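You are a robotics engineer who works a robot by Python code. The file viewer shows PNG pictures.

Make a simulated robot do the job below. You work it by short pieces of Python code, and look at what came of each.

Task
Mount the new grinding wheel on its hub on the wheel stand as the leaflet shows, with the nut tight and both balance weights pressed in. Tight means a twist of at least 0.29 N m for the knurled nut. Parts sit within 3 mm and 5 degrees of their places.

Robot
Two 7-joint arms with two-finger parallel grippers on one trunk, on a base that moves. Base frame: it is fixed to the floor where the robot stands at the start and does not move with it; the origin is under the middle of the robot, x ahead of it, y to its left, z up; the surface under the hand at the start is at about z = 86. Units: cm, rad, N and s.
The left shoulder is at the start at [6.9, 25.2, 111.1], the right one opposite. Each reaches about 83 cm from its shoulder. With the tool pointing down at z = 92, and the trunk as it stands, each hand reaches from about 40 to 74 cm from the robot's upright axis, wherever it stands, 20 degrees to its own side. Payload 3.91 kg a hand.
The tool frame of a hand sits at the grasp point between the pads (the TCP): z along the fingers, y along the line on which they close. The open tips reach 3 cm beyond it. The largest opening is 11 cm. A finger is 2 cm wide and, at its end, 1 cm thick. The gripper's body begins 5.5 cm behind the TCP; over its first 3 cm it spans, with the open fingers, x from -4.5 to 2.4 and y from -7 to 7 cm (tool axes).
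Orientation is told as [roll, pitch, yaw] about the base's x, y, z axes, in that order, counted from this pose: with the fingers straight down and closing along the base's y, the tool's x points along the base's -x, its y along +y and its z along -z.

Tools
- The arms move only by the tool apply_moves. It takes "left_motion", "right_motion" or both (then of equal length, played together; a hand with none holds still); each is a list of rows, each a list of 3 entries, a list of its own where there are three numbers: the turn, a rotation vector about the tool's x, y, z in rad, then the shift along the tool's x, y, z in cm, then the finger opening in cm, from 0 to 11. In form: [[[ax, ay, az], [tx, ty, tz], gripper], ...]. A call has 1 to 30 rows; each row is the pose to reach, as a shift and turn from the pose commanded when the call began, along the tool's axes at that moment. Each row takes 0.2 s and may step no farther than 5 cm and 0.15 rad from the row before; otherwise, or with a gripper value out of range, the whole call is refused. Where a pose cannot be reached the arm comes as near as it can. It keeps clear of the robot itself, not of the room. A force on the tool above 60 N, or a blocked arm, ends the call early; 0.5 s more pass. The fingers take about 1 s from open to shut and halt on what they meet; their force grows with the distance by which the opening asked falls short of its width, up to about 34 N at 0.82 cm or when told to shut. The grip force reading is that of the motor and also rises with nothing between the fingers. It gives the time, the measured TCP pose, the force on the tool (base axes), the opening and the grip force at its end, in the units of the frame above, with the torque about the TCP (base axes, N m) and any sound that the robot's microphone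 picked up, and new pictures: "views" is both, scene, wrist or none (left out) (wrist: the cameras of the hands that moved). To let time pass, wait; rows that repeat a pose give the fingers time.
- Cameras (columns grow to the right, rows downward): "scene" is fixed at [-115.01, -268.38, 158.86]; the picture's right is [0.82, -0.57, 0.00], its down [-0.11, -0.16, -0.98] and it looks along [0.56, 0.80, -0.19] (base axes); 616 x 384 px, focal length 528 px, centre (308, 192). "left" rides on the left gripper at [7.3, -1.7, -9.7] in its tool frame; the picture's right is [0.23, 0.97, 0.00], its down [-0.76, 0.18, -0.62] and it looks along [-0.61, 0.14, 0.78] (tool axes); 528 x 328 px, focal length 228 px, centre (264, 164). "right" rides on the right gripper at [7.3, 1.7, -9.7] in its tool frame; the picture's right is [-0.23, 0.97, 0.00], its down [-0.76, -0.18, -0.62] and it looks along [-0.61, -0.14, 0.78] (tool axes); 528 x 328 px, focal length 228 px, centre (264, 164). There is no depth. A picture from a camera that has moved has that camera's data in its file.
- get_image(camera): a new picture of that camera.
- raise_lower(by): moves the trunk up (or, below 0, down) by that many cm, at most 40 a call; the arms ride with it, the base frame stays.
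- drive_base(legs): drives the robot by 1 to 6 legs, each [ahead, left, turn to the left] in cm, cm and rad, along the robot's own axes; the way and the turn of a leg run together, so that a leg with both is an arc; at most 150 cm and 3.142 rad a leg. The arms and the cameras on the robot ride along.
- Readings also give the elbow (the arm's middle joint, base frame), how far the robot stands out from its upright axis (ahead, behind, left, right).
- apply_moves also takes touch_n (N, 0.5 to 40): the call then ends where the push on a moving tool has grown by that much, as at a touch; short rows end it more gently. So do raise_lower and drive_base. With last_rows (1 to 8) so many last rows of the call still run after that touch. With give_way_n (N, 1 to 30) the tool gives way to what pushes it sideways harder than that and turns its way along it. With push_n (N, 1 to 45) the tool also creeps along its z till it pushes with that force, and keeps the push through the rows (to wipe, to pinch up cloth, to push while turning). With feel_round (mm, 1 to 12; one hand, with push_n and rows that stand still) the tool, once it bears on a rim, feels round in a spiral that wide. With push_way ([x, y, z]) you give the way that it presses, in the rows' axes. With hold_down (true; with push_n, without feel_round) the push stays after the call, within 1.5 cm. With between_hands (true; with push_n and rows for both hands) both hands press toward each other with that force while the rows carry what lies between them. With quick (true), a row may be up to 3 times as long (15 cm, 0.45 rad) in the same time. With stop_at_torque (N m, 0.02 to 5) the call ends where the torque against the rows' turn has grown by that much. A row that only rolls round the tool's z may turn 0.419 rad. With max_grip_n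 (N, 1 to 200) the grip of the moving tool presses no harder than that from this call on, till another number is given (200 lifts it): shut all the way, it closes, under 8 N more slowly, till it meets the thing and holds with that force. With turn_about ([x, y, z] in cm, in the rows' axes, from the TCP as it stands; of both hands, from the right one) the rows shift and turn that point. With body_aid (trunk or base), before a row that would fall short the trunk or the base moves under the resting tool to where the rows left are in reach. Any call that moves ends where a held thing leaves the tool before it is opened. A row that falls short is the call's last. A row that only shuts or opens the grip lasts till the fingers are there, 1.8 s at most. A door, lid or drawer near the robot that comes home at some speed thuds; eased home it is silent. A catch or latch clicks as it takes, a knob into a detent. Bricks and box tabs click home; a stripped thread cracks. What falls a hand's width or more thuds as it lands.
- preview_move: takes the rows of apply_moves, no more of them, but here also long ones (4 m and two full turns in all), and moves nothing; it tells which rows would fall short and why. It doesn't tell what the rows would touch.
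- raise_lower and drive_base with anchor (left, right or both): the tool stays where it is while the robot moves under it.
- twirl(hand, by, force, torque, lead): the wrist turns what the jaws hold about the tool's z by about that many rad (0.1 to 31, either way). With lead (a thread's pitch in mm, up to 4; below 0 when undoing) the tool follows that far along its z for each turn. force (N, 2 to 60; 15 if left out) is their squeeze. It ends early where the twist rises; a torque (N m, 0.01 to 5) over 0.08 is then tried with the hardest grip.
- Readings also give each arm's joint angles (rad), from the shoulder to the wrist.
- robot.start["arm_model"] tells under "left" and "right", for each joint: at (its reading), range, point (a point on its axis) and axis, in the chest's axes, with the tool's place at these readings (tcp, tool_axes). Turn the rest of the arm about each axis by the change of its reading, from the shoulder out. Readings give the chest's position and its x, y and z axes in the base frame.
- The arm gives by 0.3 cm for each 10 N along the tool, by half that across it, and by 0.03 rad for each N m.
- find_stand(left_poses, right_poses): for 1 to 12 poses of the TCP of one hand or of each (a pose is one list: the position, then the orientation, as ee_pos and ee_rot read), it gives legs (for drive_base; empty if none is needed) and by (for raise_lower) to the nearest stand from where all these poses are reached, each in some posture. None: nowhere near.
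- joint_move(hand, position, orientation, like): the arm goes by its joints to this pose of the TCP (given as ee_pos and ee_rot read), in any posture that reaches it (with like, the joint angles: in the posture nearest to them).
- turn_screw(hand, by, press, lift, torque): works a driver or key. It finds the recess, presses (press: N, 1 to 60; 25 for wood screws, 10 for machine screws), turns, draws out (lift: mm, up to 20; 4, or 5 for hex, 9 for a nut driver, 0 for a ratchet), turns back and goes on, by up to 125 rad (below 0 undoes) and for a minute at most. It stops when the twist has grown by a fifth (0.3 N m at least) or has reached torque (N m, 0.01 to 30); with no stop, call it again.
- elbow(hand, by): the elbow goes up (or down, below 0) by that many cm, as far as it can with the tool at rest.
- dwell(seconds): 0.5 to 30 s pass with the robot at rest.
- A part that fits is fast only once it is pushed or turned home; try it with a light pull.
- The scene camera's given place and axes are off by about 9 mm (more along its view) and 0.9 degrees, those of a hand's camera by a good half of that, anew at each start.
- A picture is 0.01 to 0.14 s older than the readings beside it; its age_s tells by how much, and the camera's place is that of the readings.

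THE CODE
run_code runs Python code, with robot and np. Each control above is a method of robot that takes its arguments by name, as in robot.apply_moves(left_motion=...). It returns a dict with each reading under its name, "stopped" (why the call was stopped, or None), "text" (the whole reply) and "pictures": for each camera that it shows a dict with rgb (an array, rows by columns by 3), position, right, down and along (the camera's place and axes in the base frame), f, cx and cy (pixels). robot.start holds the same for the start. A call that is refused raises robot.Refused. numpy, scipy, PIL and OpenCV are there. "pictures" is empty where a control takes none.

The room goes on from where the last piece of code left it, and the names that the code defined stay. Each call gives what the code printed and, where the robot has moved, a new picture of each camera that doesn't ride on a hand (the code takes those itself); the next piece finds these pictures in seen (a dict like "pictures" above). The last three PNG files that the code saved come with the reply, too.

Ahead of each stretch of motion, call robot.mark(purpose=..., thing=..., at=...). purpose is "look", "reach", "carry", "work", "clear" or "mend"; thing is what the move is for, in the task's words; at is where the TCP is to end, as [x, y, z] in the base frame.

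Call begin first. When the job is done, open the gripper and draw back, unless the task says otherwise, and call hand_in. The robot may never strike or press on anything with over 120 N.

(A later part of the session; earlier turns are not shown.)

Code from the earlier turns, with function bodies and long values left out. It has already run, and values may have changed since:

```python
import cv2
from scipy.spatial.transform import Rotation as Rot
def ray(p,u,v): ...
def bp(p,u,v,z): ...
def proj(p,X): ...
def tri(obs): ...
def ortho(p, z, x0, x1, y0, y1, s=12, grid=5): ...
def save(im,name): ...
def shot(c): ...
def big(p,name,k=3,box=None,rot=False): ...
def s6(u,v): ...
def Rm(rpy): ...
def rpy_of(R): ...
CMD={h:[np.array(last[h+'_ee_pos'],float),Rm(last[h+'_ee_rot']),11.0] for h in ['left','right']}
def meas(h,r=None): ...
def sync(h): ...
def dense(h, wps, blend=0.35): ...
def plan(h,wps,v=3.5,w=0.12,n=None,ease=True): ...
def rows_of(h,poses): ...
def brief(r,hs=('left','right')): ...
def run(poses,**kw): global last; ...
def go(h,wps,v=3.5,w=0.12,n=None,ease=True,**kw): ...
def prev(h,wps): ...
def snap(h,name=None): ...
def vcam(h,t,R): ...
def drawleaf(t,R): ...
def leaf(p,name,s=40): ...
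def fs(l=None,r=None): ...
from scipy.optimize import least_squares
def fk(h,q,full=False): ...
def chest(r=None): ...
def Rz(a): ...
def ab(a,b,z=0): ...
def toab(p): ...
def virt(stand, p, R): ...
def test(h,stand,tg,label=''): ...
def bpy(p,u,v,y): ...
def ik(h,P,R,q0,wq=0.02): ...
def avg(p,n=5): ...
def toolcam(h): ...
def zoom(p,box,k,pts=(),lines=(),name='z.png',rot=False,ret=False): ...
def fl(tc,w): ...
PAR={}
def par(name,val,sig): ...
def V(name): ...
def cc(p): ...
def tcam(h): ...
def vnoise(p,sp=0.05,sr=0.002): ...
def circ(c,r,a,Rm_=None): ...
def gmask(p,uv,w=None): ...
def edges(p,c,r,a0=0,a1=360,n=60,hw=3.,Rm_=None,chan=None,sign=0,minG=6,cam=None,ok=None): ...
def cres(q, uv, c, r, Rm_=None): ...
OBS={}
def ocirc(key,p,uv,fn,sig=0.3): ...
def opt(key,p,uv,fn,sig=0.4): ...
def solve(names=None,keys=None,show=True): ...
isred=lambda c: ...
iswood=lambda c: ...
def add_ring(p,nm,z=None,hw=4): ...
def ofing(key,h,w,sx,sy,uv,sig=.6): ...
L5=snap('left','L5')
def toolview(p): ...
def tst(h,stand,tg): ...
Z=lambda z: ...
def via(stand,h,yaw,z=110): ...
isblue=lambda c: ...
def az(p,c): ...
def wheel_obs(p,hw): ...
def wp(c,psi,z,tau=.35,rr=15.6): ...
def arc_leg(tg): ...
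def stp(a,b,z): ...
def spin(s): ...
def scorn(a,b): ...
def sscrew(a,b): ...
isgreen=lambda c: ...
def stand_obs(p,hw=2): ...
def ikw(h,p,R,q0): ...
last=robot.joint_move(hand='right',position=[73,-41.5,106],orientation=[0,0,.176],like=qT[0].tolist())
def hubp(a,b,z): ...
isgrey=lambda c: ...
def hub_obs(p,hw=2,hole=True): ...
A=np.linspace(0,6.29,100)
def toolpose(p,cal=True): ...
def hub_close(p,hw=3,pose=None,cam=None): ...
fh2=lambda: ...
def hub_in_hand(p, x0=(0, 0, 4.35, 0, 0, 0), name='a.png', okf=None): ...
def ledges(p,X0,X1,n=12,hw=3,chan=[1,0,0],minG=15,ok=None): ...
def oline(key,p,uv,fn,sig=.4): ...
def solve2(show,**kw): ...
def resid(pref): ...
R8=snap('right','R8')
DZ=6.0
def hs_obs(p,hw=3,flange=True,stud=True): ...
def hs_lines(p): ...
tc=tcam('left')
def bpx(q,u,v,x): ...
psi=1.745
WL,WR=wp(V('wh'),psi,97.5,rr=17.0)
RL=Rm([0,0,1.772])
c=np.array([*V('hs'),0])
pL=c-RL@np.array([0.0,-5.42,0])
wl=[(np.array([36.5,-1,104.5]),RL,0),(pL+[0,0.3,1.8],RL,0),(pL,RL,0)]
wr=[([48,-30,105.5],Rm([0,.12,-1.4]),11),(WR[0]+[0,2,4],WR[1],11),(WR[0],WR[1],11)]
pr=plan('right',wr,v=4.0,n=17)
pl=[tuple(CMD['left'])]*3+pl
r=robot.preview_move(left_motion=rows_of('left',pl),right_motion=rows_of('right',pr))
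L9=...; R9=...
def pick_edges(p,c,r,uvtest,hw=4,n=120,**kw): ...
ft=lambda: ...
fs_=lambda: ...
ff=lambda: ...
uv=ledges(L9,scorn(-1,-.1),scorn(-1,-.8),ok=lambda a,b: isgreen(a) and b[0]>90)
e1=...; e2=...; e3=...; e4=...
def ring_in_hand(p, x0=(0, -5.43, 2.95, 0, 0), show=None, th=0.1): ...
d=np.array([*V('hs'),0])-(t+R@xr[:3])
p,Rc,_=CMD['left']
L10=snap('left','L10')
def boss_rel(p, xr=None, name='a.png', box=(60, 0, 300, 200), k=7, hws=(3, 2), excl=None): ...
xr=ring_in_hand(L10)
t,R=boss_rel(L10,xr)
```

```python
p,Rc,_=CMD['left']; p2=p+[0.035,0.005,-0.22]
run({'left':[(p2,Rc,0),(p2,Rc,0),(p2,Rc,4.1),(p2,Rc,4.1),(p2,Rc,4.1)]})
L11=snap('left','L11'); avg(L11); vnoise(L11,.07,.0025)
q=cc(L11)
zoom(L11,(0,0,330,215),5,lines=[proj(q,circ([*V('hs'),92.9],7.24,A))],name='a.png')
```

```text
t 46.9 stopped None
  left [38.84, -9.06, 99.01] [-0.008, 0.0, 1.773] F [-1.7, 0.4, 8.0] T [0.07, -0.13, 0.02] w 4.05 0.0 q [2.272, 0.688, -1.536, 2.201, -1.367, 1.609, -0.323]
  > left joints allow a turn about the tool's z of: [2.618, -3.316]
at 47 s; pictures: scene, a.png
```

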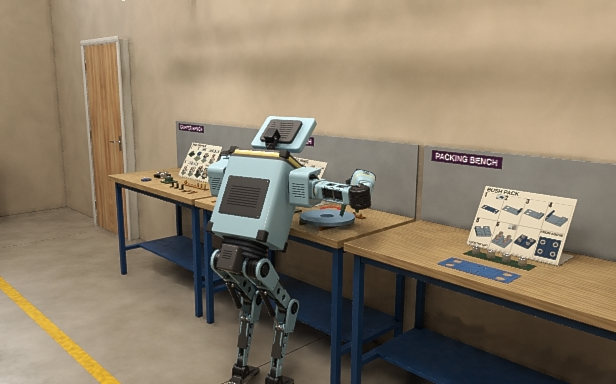

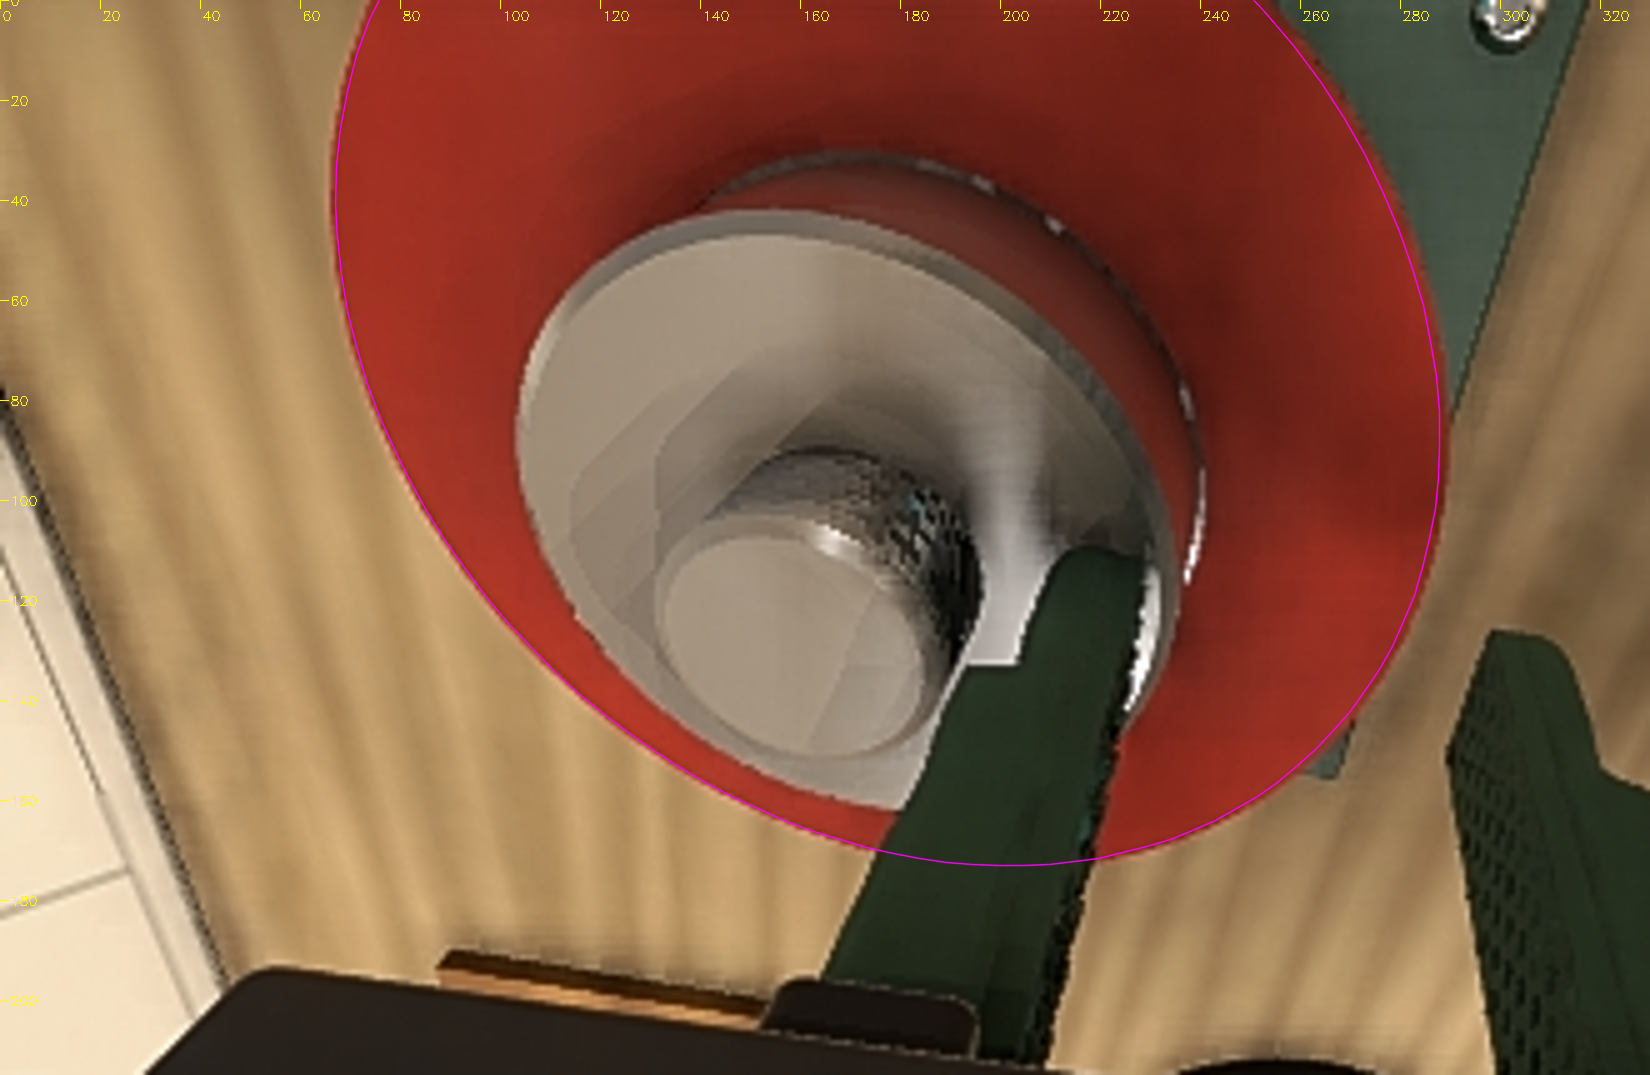

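```python
class _DZ:
    __array_priority__=1000; __array_ufunc__=None
    def __radd__(s,o): return o+V('dz')[0]
    def __add__(s,o): return o+V('dz')[0]
DZ=_DZ(); par('dz',6.0,.06)
par('zt',85.95,.3); par('tip',3.0,.2); PAR['fg'][2][2]=.15
for k in ('R3_hubh2','R1_hubb','R2_hubb'): OBS.pop(k,None)
vnoise(L5,.07,.0025); avg_=None
par('bl5',V('bl')+[-.2,0],.5); add_ring(L5,'bl5',hw=4)
par('bl11',V('hs'),.1)
def red_ring(p,nm,zf,hw=3,js=(0,)):
    red=lambda c: c[0]>2.0*c[1] and c[0]>70
    notfinger=lambda c: c[0]>c[1]*1.02 and not red(c)
    for j in js:
        fn=lambda j=j: ([*V(nm),zf()],V('blr')[j])
        uv=edges(p,*fn(),n=90,hw=hw,chan=[1,-1.2,0],sign=-1 if j==0 else 1,minG=15,ok=(lambda a,b: red(a) and notfinger(b)) if j==0 else (lambda a,b: red(b) and notfinger(a)))
        ocirc(f"{p['name']}_{nm}{j}",p,uv,fn)
red_ring(L11,'bl11',lambda: V('hubd')[1]+V('dz')[0]+.1)
boss_rel(L11,name=None)
OBS['touch5']=(lambda: np.array([toolpose(L5)[0][2]-V('tip')[0]-V('zt')[0]]),.02)
OBS['touch10']=(lambda: np.array([toolpose(L10)[0][2]-V('tip')[0]-V('boss')[1]-V('dz')[0]]),.02)
OBS['touch11']=(lambda: np.array([toolpose(L11)[0][2]-V('tip')[0]-V('boss')[1]-V('dz')[0]]),.02)
OBS['seat']=(lambda: np.array([V('zt')[0]+V('dz')[0]-V('std')[0]]),.02)
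solve2(['cam_left','cam_right','zt','tip','fg','dz','blr','hubd','boss','hs','bl11','st','std','wh','whd','v_L5','v_L9','v_L10','v_L11'])
resid('touch'); resid('L5'); resid('L1'); resid('L9'); resid('f'); resid('g')
```

```text
{'L11_bl110': 0.64, 'L11_b1': 0.48, 'L11_st': 0.66}
view shift [ 0.103  0.062 -0.257  0.     0.002 -0.001]
cam_left [ 0.191 -0.15   0.447  0.004  0.     0.009] +- [0.026 0.056 0.07  0.001 0.002 0.001]
cam_right [ 0.607  0.252 -0.044  0.003  0.002  0.007] +- [0.028 0.059 0.074 0.001 0.001 0.001]
zt [85.807] +- [0.086]
fg [0.079 0.976 3.082] +- [0.021 0.013 0.09 ]
blr [7.222 3.824] +- [0.009 0.006]
wh [ 49.77  -44.697] +- [0.046 0.042]
whd [15.028  3.799 90.25  88.341] +- [0.022 0.014 0.093 0.103]
st [44.208 -8.056  0.178] +- [0.031 0.032 0.002]
std [91.789  6.574  5.192 92.351  7.936 86.989  6.814 87.299] +- [0.095 0.025 0.014 0.106 0.037 0.125 0.016 0.099]
hubd [ 6.779 86.867  0.582] +- [0.013 0.09  0.009]
boss [ 3.59  89.894  3.78   1.311 91.861] +- [0.008 0.088 0.02  0.004 0.088]
hs [44.285 -8.032] +- [0.029 0.032]
v_L9 [-0.048 -0.069  0.006  0.001 -0.002  0.001] +- [0.038 0.04  0.039 0.002 0.002 0.002]
v_L10 [-0.012  0.034  0.098  0.001 -0.001  0.   ] +- [0.038 0.04  0.038 0.002 0.002 0.002]
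v_L11 [ 0.077  0.046 -0.073 -0.001  0.001 -0.001] +- [0.038 0.039 0.038 0.002 0.002 0.002]
dz [5.982] +- [0.038]
tip [3.185] +- [0.084]
v_L5 [-0.    -0.001 -0.062 -0.001  0.003 -0.   ] +- [0.069 0.069 0.038 0.002 0.002 0.002]
bl11 [44.274 -8.094] +- [0.034 0.036]
{'touch5': 0.01, 'touch10': 0.02, 'touch11': 0.04}
{'L5_bl50': 0.33, 'L5_bl51': 0.34}
{'L1_bl0': 0.2, 'L1_bl1': 0.24, 'L10_b1': 0.13, 'L10_st': 0.65, 'L11_bl110': 0.14, 'L11_b1': 0.24, 'L11_st': 0.56}
{'L9s': 0.23, 'L9_e': 0.06, 'L9_b1': 0.08, 'L9_b2': 0.13, 'L9_st': 0.11, 'L9_f': 0.12}
{'f1': 0.35, 'f2': 0.29, 'f3': 0.26, 'f4': 0.3, 'f5': 0.15, 'f6': 0.16, 'f7': 0.11}
{'g1': 0.13, 'g2': 0.3, 'g3': 0.15, 'g4': 0.07}
at 47 s; pictures: none, as the robot has not moved
```

```python
par('bo',[3.78,.2],.1)
fo=lambda: ([*V('hs'),V('boss')[1]+V('dz')[0]-V('bo')[1]],V('bo')[0])
red=lambda c: c[0]>1.7*c[1] and c[0]>50
a0=az(L11,V('hs'))
e=edges(L11,*fo(),a0-125,a0+125,n=70,hw=2,chan=[-1,1.2,0],sign=-1,minG=15,ok=lambda a,b: red(b) and not red(a) and a[0]>a[1])
ocirc('L11_bo',L11,e,fo); solve(names=['bo'],keys=['L11_bo'])
tau=.35
def wp2(c,psi,zb,gap=0,tau=.35,s=1.7):
    rr=np.sqrt(15.02**2-5.6**2)+np.cos(tau)+s*np.sin(tau)+gap
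    return wp(c,psi,zb-np.sin(tau)+s*np.cos(tau),tau,rr)
for psi_,psi2 in [(1.745,1.745),(1.83,1.83),(1.9,1.9)]:
    W=[wp2(V('wh'),psi_,96,1.4),wp2(V('wh'),psi_,88.35,1.2),wp2(V('wh'),psi_,88.35,-.6),wp2(V('wh'),psi_,100.3,-.6),wp2(V('hs'),psi2,100.3,-.6),wp2(V('hs'),psi2,92.9,-.6),wp2(V('hs'),psi2,92.9,2)]
    l=[(CMD['left'][0]+[0,0,5],CMD['left'][1],6)]+[(*w_[0],11) for w_ in W]; rr_=[tuple(CMD['right'])]+[(*w_[1],11) for w_ in W]
    print(psi_,robot.preview_move(left_motion=rows_of('left',l),right_motion=rows_of('right',rr_))['text'])
    qr=last['right_joint angles']; ql=last['left_joint angles']
    for w_ in W[1:6]:
        a=ikw('left',*w_[0],ql); b=ikw('right',*w_[1],qr); ql=a[0]; qr=b[0]; print('   L',a[0].round(2),a[3],' R',b[0].round(2),b[3])
```

```text
bo [3.788 0.216] +- [0.004 0.014]
{'L11_bo': 0.3}
1.745 right hand would fall short: row 6 (row 6: joint 4 at its end (1 is at the shoulder); short by 31.3 cm and 0.0 rad; another posture of the arm reaches the last pose; with body_aid the robot looks for a place from which the rows are in reach)
   L [ 1.98  0.23 -1.58  1.92 -1.6   1.23 -0.19] [ 32.3   5.9 107.5]  R [ 2.01  1.96 -1.65  2.45 -1.41  1.21 -0.83] [ 34.2 -91.1 111.2]
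   L [ 1.98  0.18 -1.58  1.9  -1.61  1.23 -0.17] [ 33.3   4.4 107.5]  R [ 2.01  1.91 -1.65  2.48 -1.44  1.2  -0.75] [ 35.8 -90.8 111.1]
   L [ 2.16  0.16 -1.39  1.86 -1.38  1.39 -0.15] [ 33.5   4.  114. ]  R [ 2.2   1.86 -1.31  2.44 -1.09  1.55 -0.64] [ 37.1 -90.4 110.7]
   L [ 2.06  0.99 -1.29  1.78 -1.21  1.66 -1.02] [ 11.5  19.4 111.2]  R [ 2.24  0.51 -1.46  2.13 -1.47  1.33  0.38] [ 61.2 -56.8 116.1]
   L [ 1.94  1.02 -1.35  1.82 -1.31  1.52 -1.08] [ 10.6  19.5 108.6]  R [ 2.12  0.52 -1.57  2.17 -1.66  1.24  0.4 ] [ 61.6 -56.8 112. ]
1.83 every row is in reach
   L [ 1.98  0.25 -1.58  2.   -1.66  1.23 -0.04] [ 32.    6.2 107.4]  R [ 2.    1.9  -1.64  2.39 -1.38  1.24 -0.92] [ 36.1 -90.7 111.1]
   L [ 1.98  0.19 -1.58  1.96 -1.67  1.23 -0.02] [ 33.1   4.7 107.3]  R [ 2.    1.86 -1.64  2.43 -1.4   1.22 -0.84] [ 37.5 -90.3 111. ]
   L [ 2.16  0.17 -1.38  1.93 -1.42  1.38 -0.01] [ 33.4   4.3 113.9]  R [ 2.19  1.81 -1.33  2.39 -1.09  1.57 -0.72] [ 38.7 -90.  110.9]
   L [ 2.05  1.04 -1.27  1.85 -1.22  1.64 -0.92] [  9.9  19.7 111. ]  R [ 2.24  0.52 -1.46  2.08 -1.44  1.32  0.23] [ 61.3 -57.1 115.8]
   L [ 1.92  1.07 -1.33  1.88 -1.32  1.49 -0.97] [  9.   19.7 108.5]  R [ 2.12  0.53 -1.57  2.12 -1.62  1.23  0.25] [ 61.6 -57.2 111.9]
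1.9 every row is in reach
   L [ 1.97  0.25 -1.57  2.05 -1.71  1.24  0.09] [ 31.9   6.3 107.1]  R [ 2.    1.85 -1.62  2.35 -1.36  1.26 -0.98] [ 37.7 -90.3 111.1]
   L [ 1.97  0.19 -1.58  2.01 -1.72  1.25  0.11] [ 33.    4.8 107.1]  R [ 2.    1.81 -1.62  2.38 -1.38  1.24 -0.91] [ 38.9 -89.9 111. ]
   L [ 2.15  0.18 -1.37  1.98 -1.45  1.39  0.11] [ 33.3   4.4 113.8]  R [ 2.19  1.77 -1.34  2.34 -1.09  1.58 -0.79] [ 40.  -89.5 111. ]
   L [ 2.03  1.08 -1.24  1.91 -1.23  1.62 -0.84] [  8.7  19.8 110.8]  R [ 2.23  0.53 -1.47  2.04 -1.4   1.32  0.1 ] [ 61.3 -57.2 115.7]
   L [ 1.9   1.1  -1.31  1.94 -1.34  1.47 -0.89] [  7.7  19.8 108.4]  R [ 2.11  0.54 -1.57  2.08 -1.58  1.23  0.12] [ 61.6 -57.3 111.8]
at 47 s; pictures: scene
```

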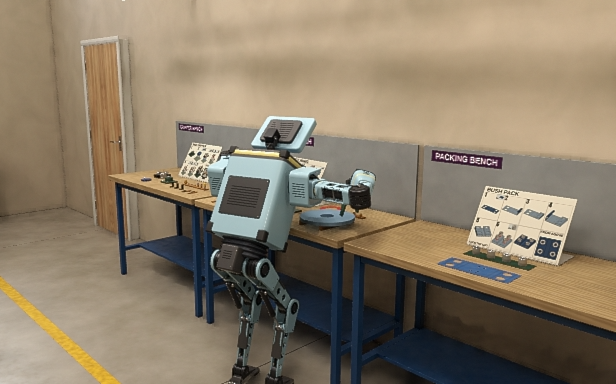

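```python
def sync2(h):
    p=dict(shot(h)); p['hand']=h; t,R=toolpose(p,cal=False); t2,R2=meas(h)
    CMD[h][0]=(t+t2)/2; CMD[h][1]=R@Rot.from_rotvec(Rot.from_matrix(R.T@R2).as_rotvec()/2).as_matrix()
sync2('right')
psi=1.88
WL,WR=wp2(V('wh'),psi,93.5,1.3)
p,Rc,_=CMD['left']
wl=[(p+[0,0,3.6],Rc,4.3),(np.array([41,-17,102.5]),Rm([0,.15,1.82]),8),(WL[0]+[0,.8,3.5],WL[1],11),(WL[0],WL[1],11)]
pl=plan('left',wl,v=3.2); n=len(pl)
pr=plan('right',[(WR[0],WR[1],11)],n=6); pr=[tuple(CMD['right'])]*(n-6)+pr
r=robot.preview_move(left_motion=rows_of('left',pl),right_motion=rows_of('right',pr)); print(n,r['text'])
if 'every row' in r['text']:
    robot.mark(purpose='reach',thing='grinding wheel',at=wp2(V('wh'),psi,88.35)[0][0].tolist())
    run({'left':pl,'right':pr},max_grip_n=200)
    print(WL[0],WR[0])
    L12=snap('left','L12'); avg(L12); vnoise(L12,.07,.0025)
    R10=snap('right','R10'); avg(R10); vnoise(R10,.07,.0025)
    for p_,nm in ((L12,'a.png'),(R10,'b.png')):
        zoom(p_,(0,0,528,240),3,lines=[proj(cc(p_),circ([*V('wh'),V('whd')[2]],V('whd')[0],np.linspace(-1.2,1.2,100)+(psi if p_ is L12 else psi+np.pi)))],name=nm)
```

```text
11 every row is in reach
t 49.5 stopped None
  left [45.07, -28.68, 94.78] [0.002, 0.349, 1.882] F [-0.4, -0.4, 0.2] T [-0.04, -0.02, 0.01] w 10.98 0.0 q [2.129, 0.244, -1.56, 2.033, -1.536, 1.22, 0.058]
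  right [54.93, -60.74, 94.48] [-0.002, 0.352, -1.258] F [-0.4, 1.1, 0.1] T [-0.01, -0.02, 0.0] w 10.94 0.1 q [2.089, 1.876, -1.522, 2.36, -1.248, 1.405, -0.944]
  > left joints allow a turn about the tool's z of: [2.967, -2.967]
  > right joints allow a turn about the tool's z of: [4.014, -2.094]
[ 44.67  -28.732  94.754] [ 54.87  -60.661  94.754]
at 50 s; pictures: scene, a.png, b.png
```

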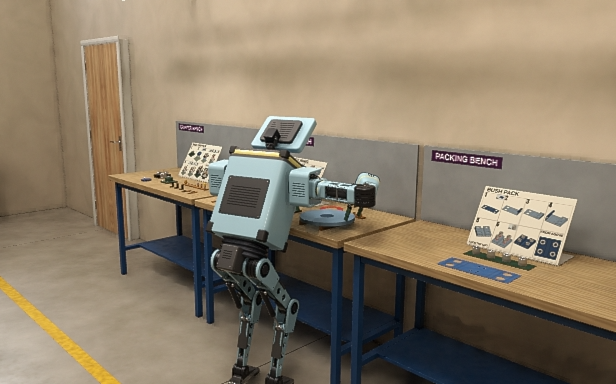

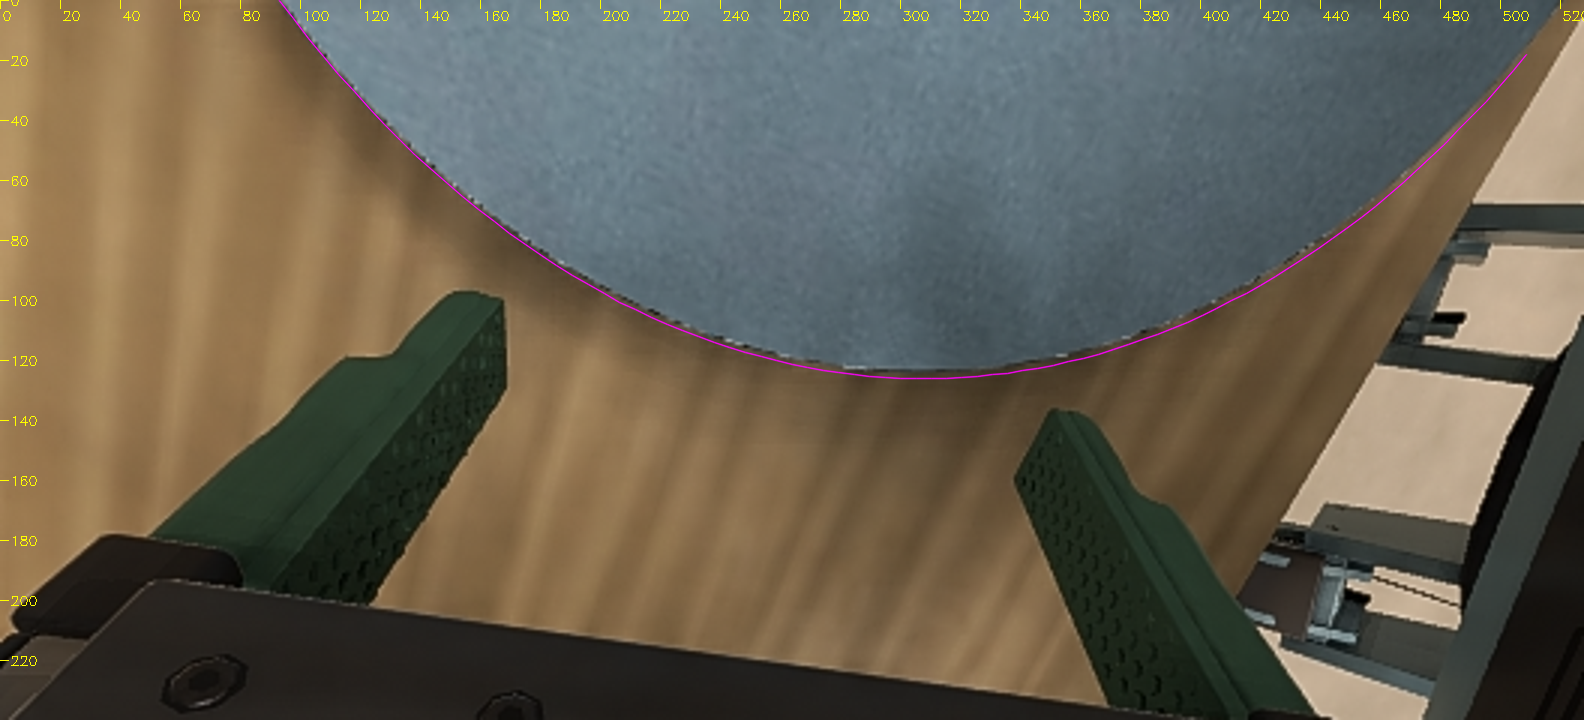

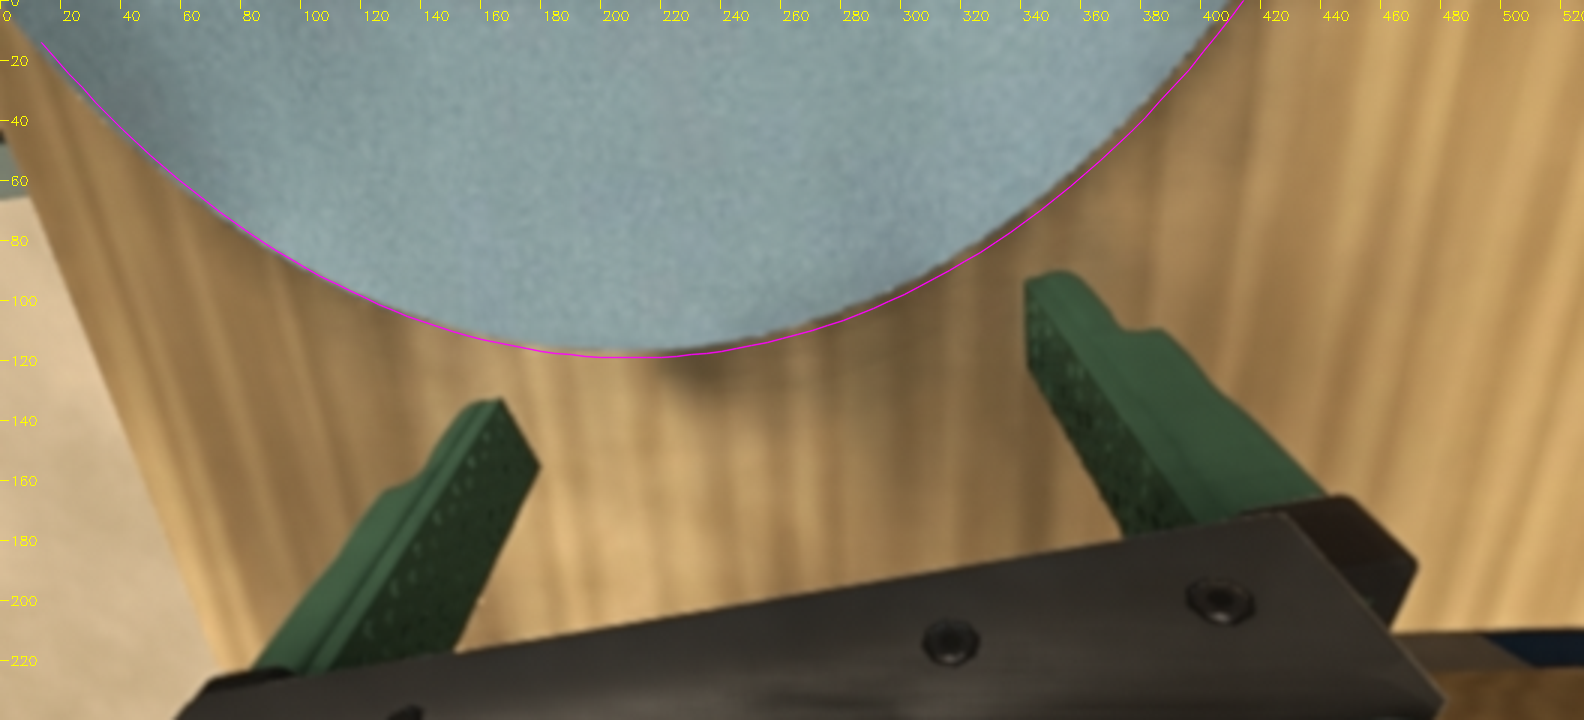

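```python
top=lambda: ([*V('wh'),V('whd')[2]],V('whd')[0])
def rim_edges(p,c,r,hw=4,Rm_=None,cam=None):
    return edges(p,c,r,n=240,hw=hw,Rm_=Rm_,cam=cam,chan=[1,0,-1],sign=1,minG=12,ok=lambda a,b: a[2]>a[0]*1.03 and a[2]>60 and b[0]>b[2]*1.15 and b[0]>b[1])
for k in ('L0_wh0','R0_wh0','R1_wh0'): OBS[k]=(OBS[k][0],OBS[k][1]*1.5)
for hw in (4,2):
    for p_ in (R9,R10,L12): ocirc(p_['name']+'_rim',p_,rim_edges(p_,*top(),hw=hw),top,.3)
    solve2(['cam_left','cam_right','zt','tip','wh','whd','hs','v_L12','v_R9','v_R10'] if hw==2 else [])
resid('L12'); resid('R10'); resid('R9'); resid('R0_wh'); resid('R1_wh'); resid('L0_wh')
for p_ in (L12,R10):
    t,R=toolpose(p_); t0,R0_=toolpose(p_,False); print(p_['name'],t,rpy_of(R),'raw',t0,rpy_of(R0_),'cmd',CMD[p_['hand']][0],rpy_of(CMD[p_['hand']][1]))
t0,R0_=toolpose(R9,False); print('R9',t0)
```

```text
cam_left [ 0.197 -0.089  0.393  0.004 -0.     0.01 ] +- [0.026 0.05  0.067 0.001 0.002 0.001]
cam_right [ 0.609  0.302 -0.072  0.003  0.002  0.008] +- [0.027 0.053 0.07  0.001 0.001 0.001]
zt [85.899] +- [0.08]
wh [ 49.749 -44.667] +- [0.035 0.032]
whd [14.996  3.794 90.383 88.472] +- [0.021 0.014 0.081 0.093]
hs [44.291 -8.037] +- [0.029 0.031]
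v_R9 [ 0.044 -0.037 -0.05  -0.001 -0.002 -0.001] +- [0.052 0.05  0.048 0.002 0.002 0.002]
tip [3.1] +- [0.077]
v_L12 [-0.072  0.052  0.014  0.001  0.002 -0.001] +- [0.051 0.047 0.047 0.002 0.002 0.002]
v_R10 [ 0.056 -0.022 -0.075 -0.    -0.003 -0.001] +- [0.05  0.049 0.047 0.002 0.002 0.002]
{'L12_rim': 0.15}
{'R10_rim': 0.21}
{'R9_rim': 0.2}
{'R0_wh0': 0.36, 'R0_wh1': 0.25, 'R0_wh2': 0.19, 'R0_wh3': 0.3}
{'R1_wh0': 0.18, 'R1_wh2': 0.29, 'R1_wh3': 0.26}
{'L0_wh0': 0.2}
L12 [ 45.012 -28.7    94.767] [0.003 0.349 1.884] raw [ 45.101 -28.764  94.746] [0.002 0.35  1.884] cmd [ 44.67  -28.732  94.754] [0.   0.35 1.88]
R10 [ 55.026 -60.655  94.538] [-0.002  0.353 -1.259] raw [ 54.942 -60.628  94.614] [-0.005  0.354 -1.259] cmd [ 54.87  -60.661  94.754] [ 0.     0.35  -1.262]
R9 [ 52.305 -61.242  97.273]
at 50 s; pictures: none, as the robot has not moved
```

```python
for p_ in (L12,R10):
    t,R=toolpose(p_); h=p_['hand']; t2,R2m=meas(h); CMD[h][0]=.7*t+.3*t2; CMD[h][1]=R
def wp2(c,psi,zb,gap=0,tau=.35,s=1.7):
    rr=np.sqrt(15.0**2-5.58**2)+np.cos(tau)+s*np.sin(tau)+gap
    return wp(c,psi,zb-np.sin(tau)+s*np.cos(tau),tau,rr)
seq=[(92.6,1.3),(91.0,1.3),(89.6,1.2),(88.8,.85),(88.5,.45),(88.45,.25)]
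W=[wp2(V('wh'),psi,z,g) for z,g in seq]
run({'left':[(*w_[0],11) for w_ in W],'right':[(*w_[1],11) for w_ in W]})
print(W[-1][0][0],W[-1][1][0])
def wheel_in_hand(p,guess,hw0=5,name=None):
    # wheel top-face centre (world axes of the raw view), plane assumed parallel to guess normal
    t,R=toolpose(p); c=np.array(guess,float); q=cc(p)
    for hw in (hw0,3,2):
        uv=rim_edges(p,c,V('whd')[0],hw=hw)
        s=least_squares(lambda x: np.r_[cres(q,uv,x,V('whd')[0]),(x[2]-guess[2])/.3],c,loss='soft_l1',f_scale=.3); c=s.x
    print(p['name'],'wheel centre',c,'in tool',R.T@(c-t),len(uv),np.sqrt(np.mean(s.fun**2)).round(2),'tool',t)
    return c,R.T@(c-t)
L13=snap('left','L13'); avg(L13); R11=snap('right','R11'); avg(R11)
for p_ in (L13,R11): wheel_in_hand(p_,[*V('wh'),V('whd')[2]])
big(L13,'l.png',3,rot=True); big(R11,'r.png',3,rot=True)
```

```text
t 51.1 stopped None
  left [44.83, -29.68, 89.71] [0.002, 0.349, 1.882] F [0.7, 0.1, 0.3] T [0.0, -0.01, 0.03] w 10.98 0.1 q [2.051, 0.213, -1.649, 2.023, -1.662, 1.159, 0.087]
  right [54.62, -59.65, 89.63] [0.001, 0.346, -1.265] F [-0.2, -0.8, 0.0] T [0.03, -0.03, 0.01] w 10.94 0.0 q [2.011, 1.852, -1.646, 2.388, -1.386, 1.243, -0.923]
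  > left joints allow a turn about the tool's z of: [2.967, -2.967]
  > right joints allow a turn about the tool's z of: [3.84, -2.094]
[ 44.973 -29.716  89.704] [ 54.525 -59.619  89.704]
L13 wheel centre [ 49.701 -44.663  90.393] in tool [14.976 -0.063  4.817] 55 0.15 tool [ 44.785 -29.733  89.759]
R11 wheel centre [ 49.508 -44.644  90.339] in tool [14.977 -0.043  4.686] 53 0.17 tool [ 54.268 -59.583  89.651]
at 51 s; pictures: scene, l.png, r.png
```

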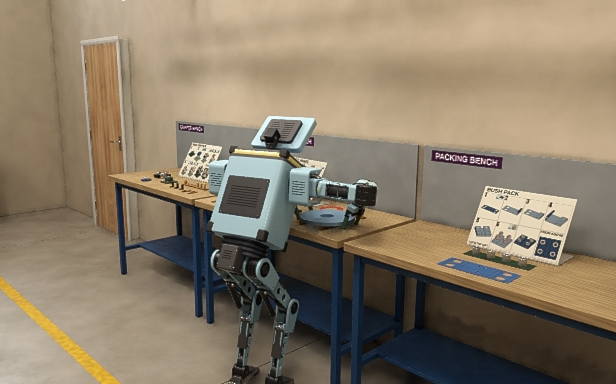

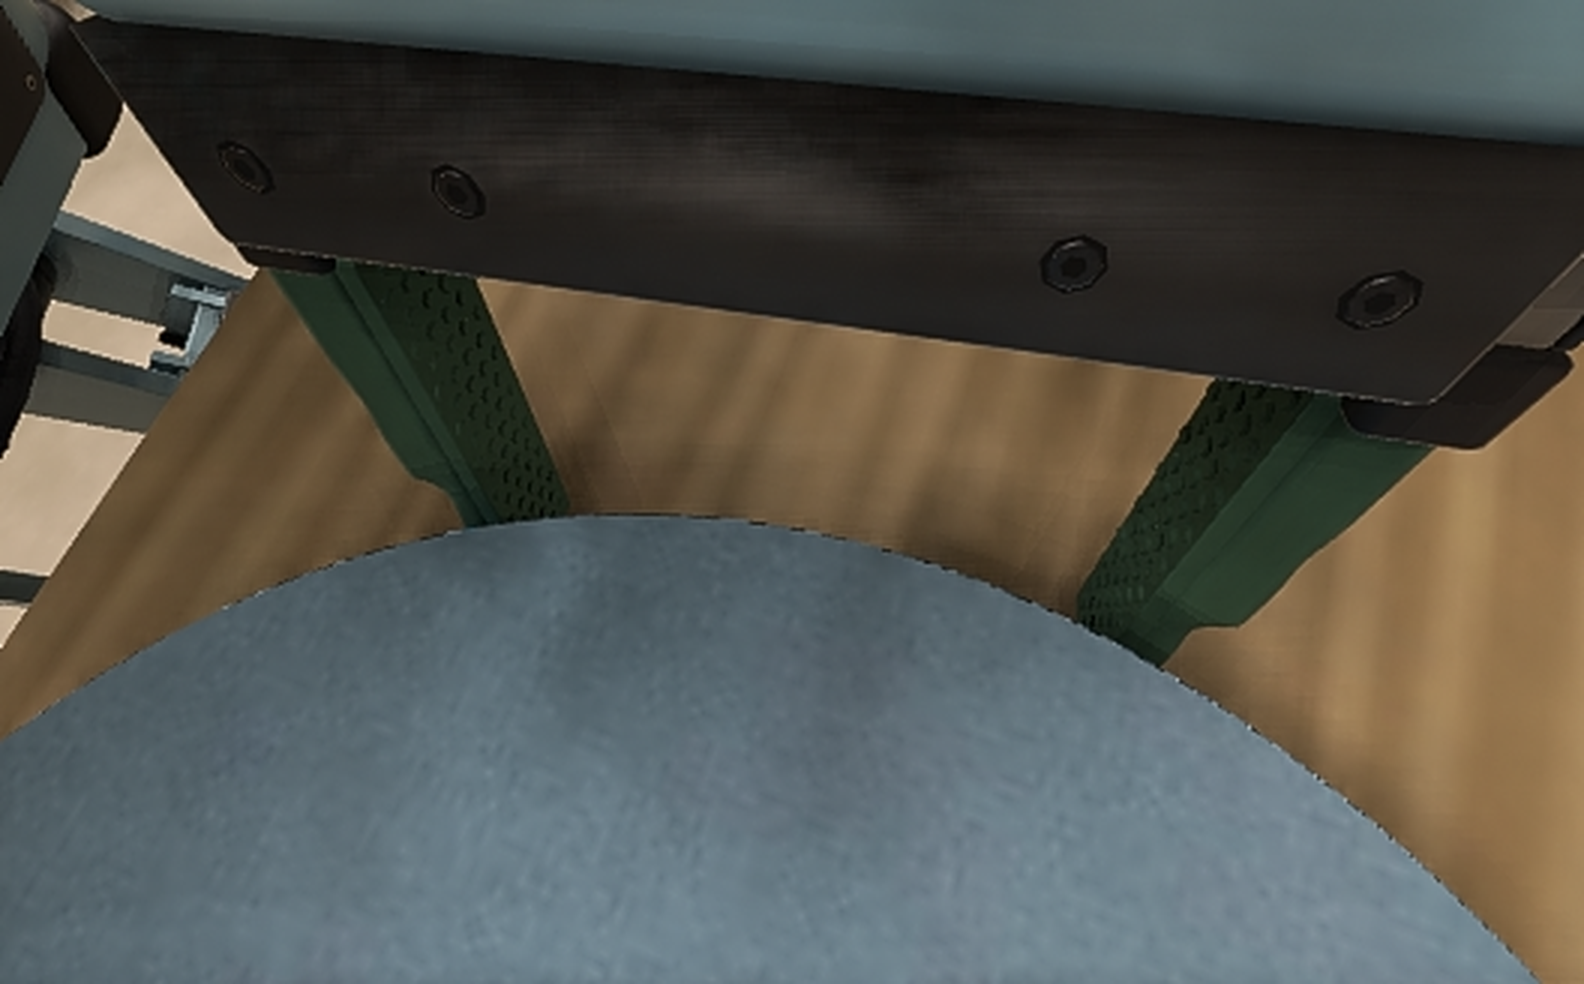

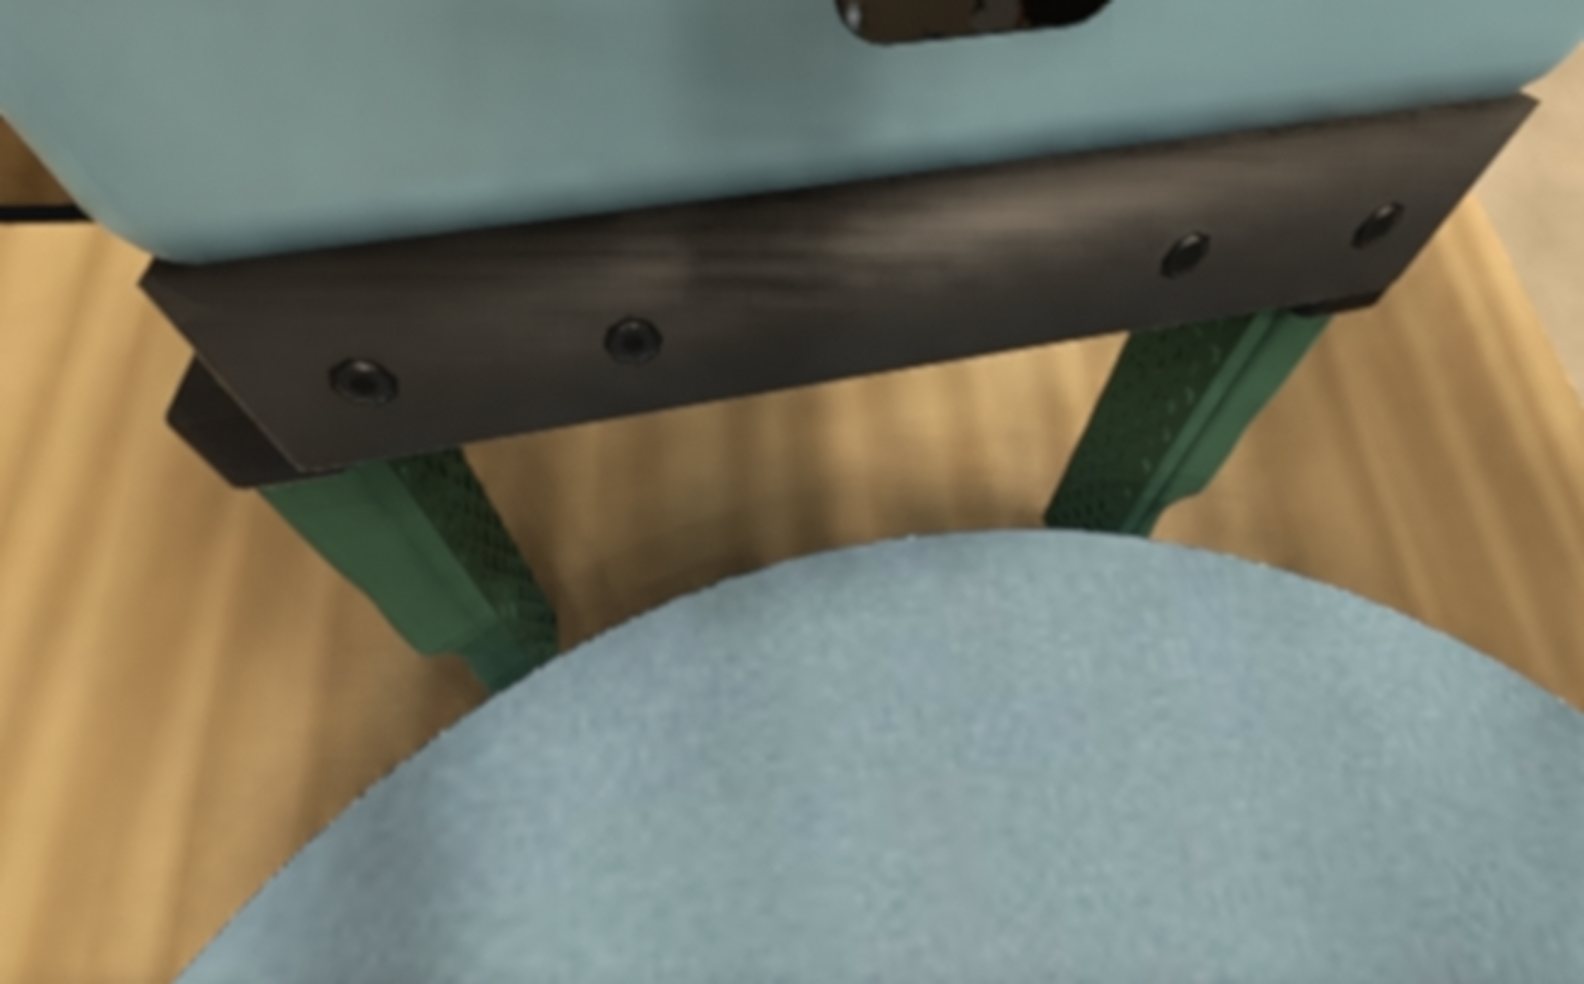

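```python
def both(ds,**kw):
    # same world shifts for both hands; CMD orientation kept as tracked
    global last
    args={}
    for h in ('left','right'):
        R=CMD[h][1]; args[h+'_motion']=[[[0,0,0],(R.T@np.array(d,float)).tolist(),11.0] for d in ds]
    if kw.pop('preview',False):
        r=robot.preview_move(**args); print(r['text']); return r
    last=robot.apply_moves(**args,**kw); brief(last)
    for h in ('left','right'): CMD[h][0]=meas(h)[0]
    return last
robot.mark(purpose='carry',thing='grinding wheel',at=wp2(V('hs'),psi,93.0)[0][0].tolist())
r=both([[0,0,0]]*6+[[0,0,.3],[0,0,.8],[0,0,1.4],[0,0,1.8]],push_n=30,between_hands=True)
L14=snap('left','L14'); avg(L14); R12=snap('right','R12'); avg(R12)
for p_ in (L14,R12): wheel_in_hand(p_,[*V('wh'),toolpose(p_)[0][2]+.68])
big(L14,'l.png',2,rot=True); big(R12,'r.png',2,rot=True)
```

```text
t 53.6 stopped None
  left [45.08, -30.11, 90.63] [0.004, 0.312, 1.884] F [-9.4, 29.0, -15.1] T [0.52, 0.22, -0.16] w 10.99 1.3 q [2.073, 0.185, -1.632, 2.007, -1.628, 1.206, 0.096]
  right [54.5, -59.2, 91.01] [-0.003, 0.316, -1.263] F [8.5, -28.8, -13.5] T [-0.51, -0.18, 0.24] w 10.99 1.0 q [2.016, 1.833, -1.588, 2.409, -1.377, 1.299, -0.866]
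  > left joints allow a turn about the tool's z of: [2.967, -2.967]
  > right joints allow a turn about the tool's z of: [3.84, -2.094]
L14 wheel centre [ 49.862 -44.595  91.421] in tool [14.816  0.009  3.993] 54 0.16 tool [ 45.115 -30.023  90.654]
R12 wheel centre [ 49.748 -44.474  91.761] in tool [14.774 -0.06   4.15 ] 52 0.21 tool [ 54.416 -59.076  91.065]
at 54 s; pictures: scene, l.png, r.png
```

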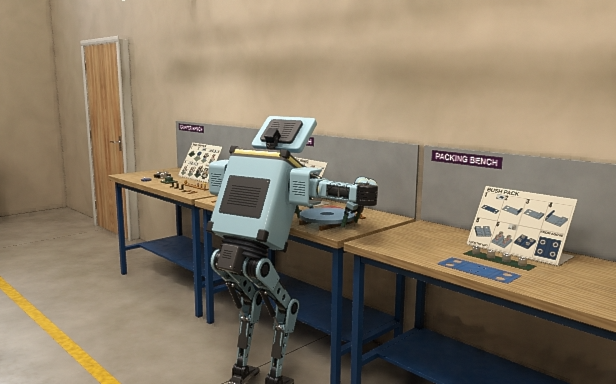

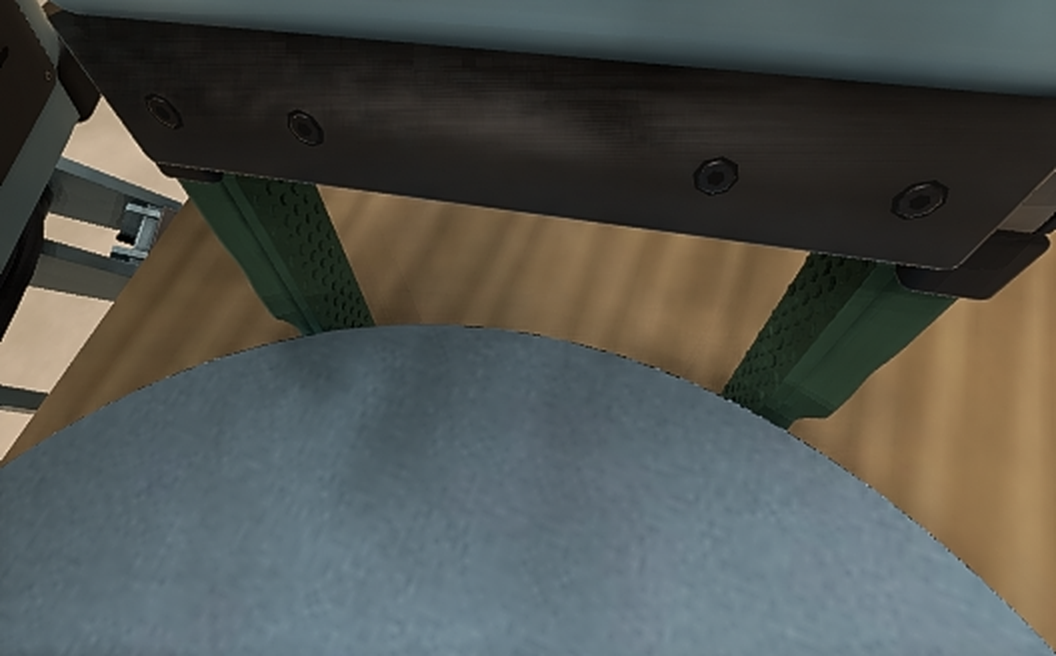

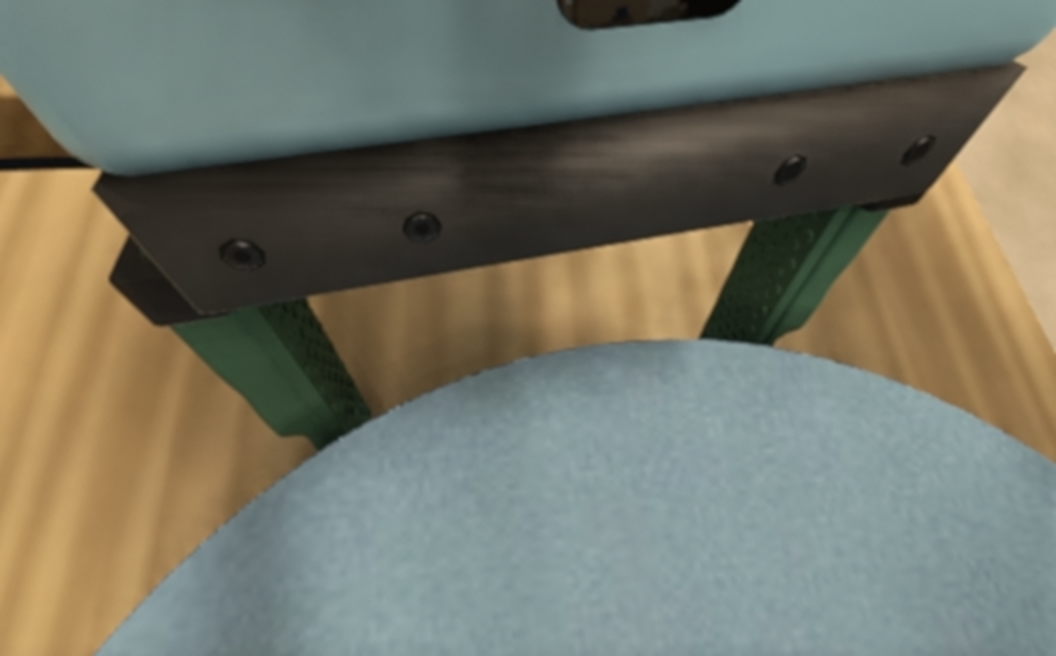

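```python
def path(pts,v=2.4,n=None):
    from scipy.interpolate import PchipInterpolator
    pts=np.array(pts,float); s=np.r_[0,np.cumsum(np.linalg.norm(np.diff(pts,axis=0),axis=1))]
    f=PchipInterpolator(s,pts); n=n or int(np.ceil(s[-1]/v))+3
    wt=np.ones(n); wt[:2]=[.35,.7]; wt[-3:]=[.7,.45,.2]
    return f(np.cumsum(wt)/wt.sum()*s[-1])
def both2(dl,dr,**kw):
    global last
    args={h+'_motion':[[[0,0,0],(CMD[h][1].T@np.array(d,float)).tolist(),11.0] for d in ds] for h,ds in (('left',dl),('right',dr))}
    if kw.pop('preview',False):
        r=robot.preview_move(**args); print(r['text']); return r
    last=robot.apply_moves(**args,**kw); brief(last)
    for h in ('left','right'): CMD[h][0]=meas(h)[0]
    return last
D=np.array([V('hs')[0]-49.8,V('hs')[1]+44.55,0])
ds=path([[0,0,0],[0.5,0.6,4.5],[1.6,4.5,9.3],[1.4,12,10.8],[-2,26,10.8],D+[.3,-1.5,10.5],D+[0,0,9.3]],v=2.3); print(len(ds))
k=np.minimum(np.arange(1,len(ds)+1)/5,1)[:,None]
dl=ds+k*[0,0,.19]; dr=ds-k*[0,0,.19]
r=both2(dl,dr,preview=True)
if 'every row' in r['text']:
    both2(dl,dr,push_n=30,between_hands=True)
    L15=snap('left','L15'); avg(L15); R13=snap('right','R13'); avg(R13)
    for p_ in (L15,R13): wheel_in_hand(p_,toolpose(p_)[0]+toolpose(p_)[1]@[14.8,0,4.07])
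    big(L15,'l.png',3,rot=True); big(R13,'r.png',3,rot=True)
```

```text
23
every row is in reach
t 58.6 stopped None
  left [41.38, 0.44, 100.79] [-0.004, 0.353, 1.883] F [0.2, -0.2, 0.3] T [0.01, 0.02, 0.02] w 10.98 0.0 q [2.047, 0.974, -1.29, 1.983, -1.257, 1.539, -0.695]
  right [46.98, -16.68, 100.45] [-0.001, 0.343, -1.264] F [-0.2, -0.5, -1.3] T [-0.02, 0.04, 0.0] w 10.94 0.1 q [2.121, 0.34, -1.388, 1.929, -1.531, 1.403, 0.199]
  > left joints allow a turn about the tool's z of: [2.269, -3.84]
  > right joints allow a turn about the tool's z of: [2.793, -3.142]
L15 wheel centre [ 46.208 -14.14  102.107] in tool [14.862  0.062  4.093] 1 0.0 tool [ 41.514   0.483 100.778]
R13 wheel centre [ 42.274  -2.08  101.662] in tool [14.799  0.001  4.07 ] 0 0.0 tool [ 46.861 -16.679 100.467]
at 59 s; pictures: scene, l.png, r.png
```

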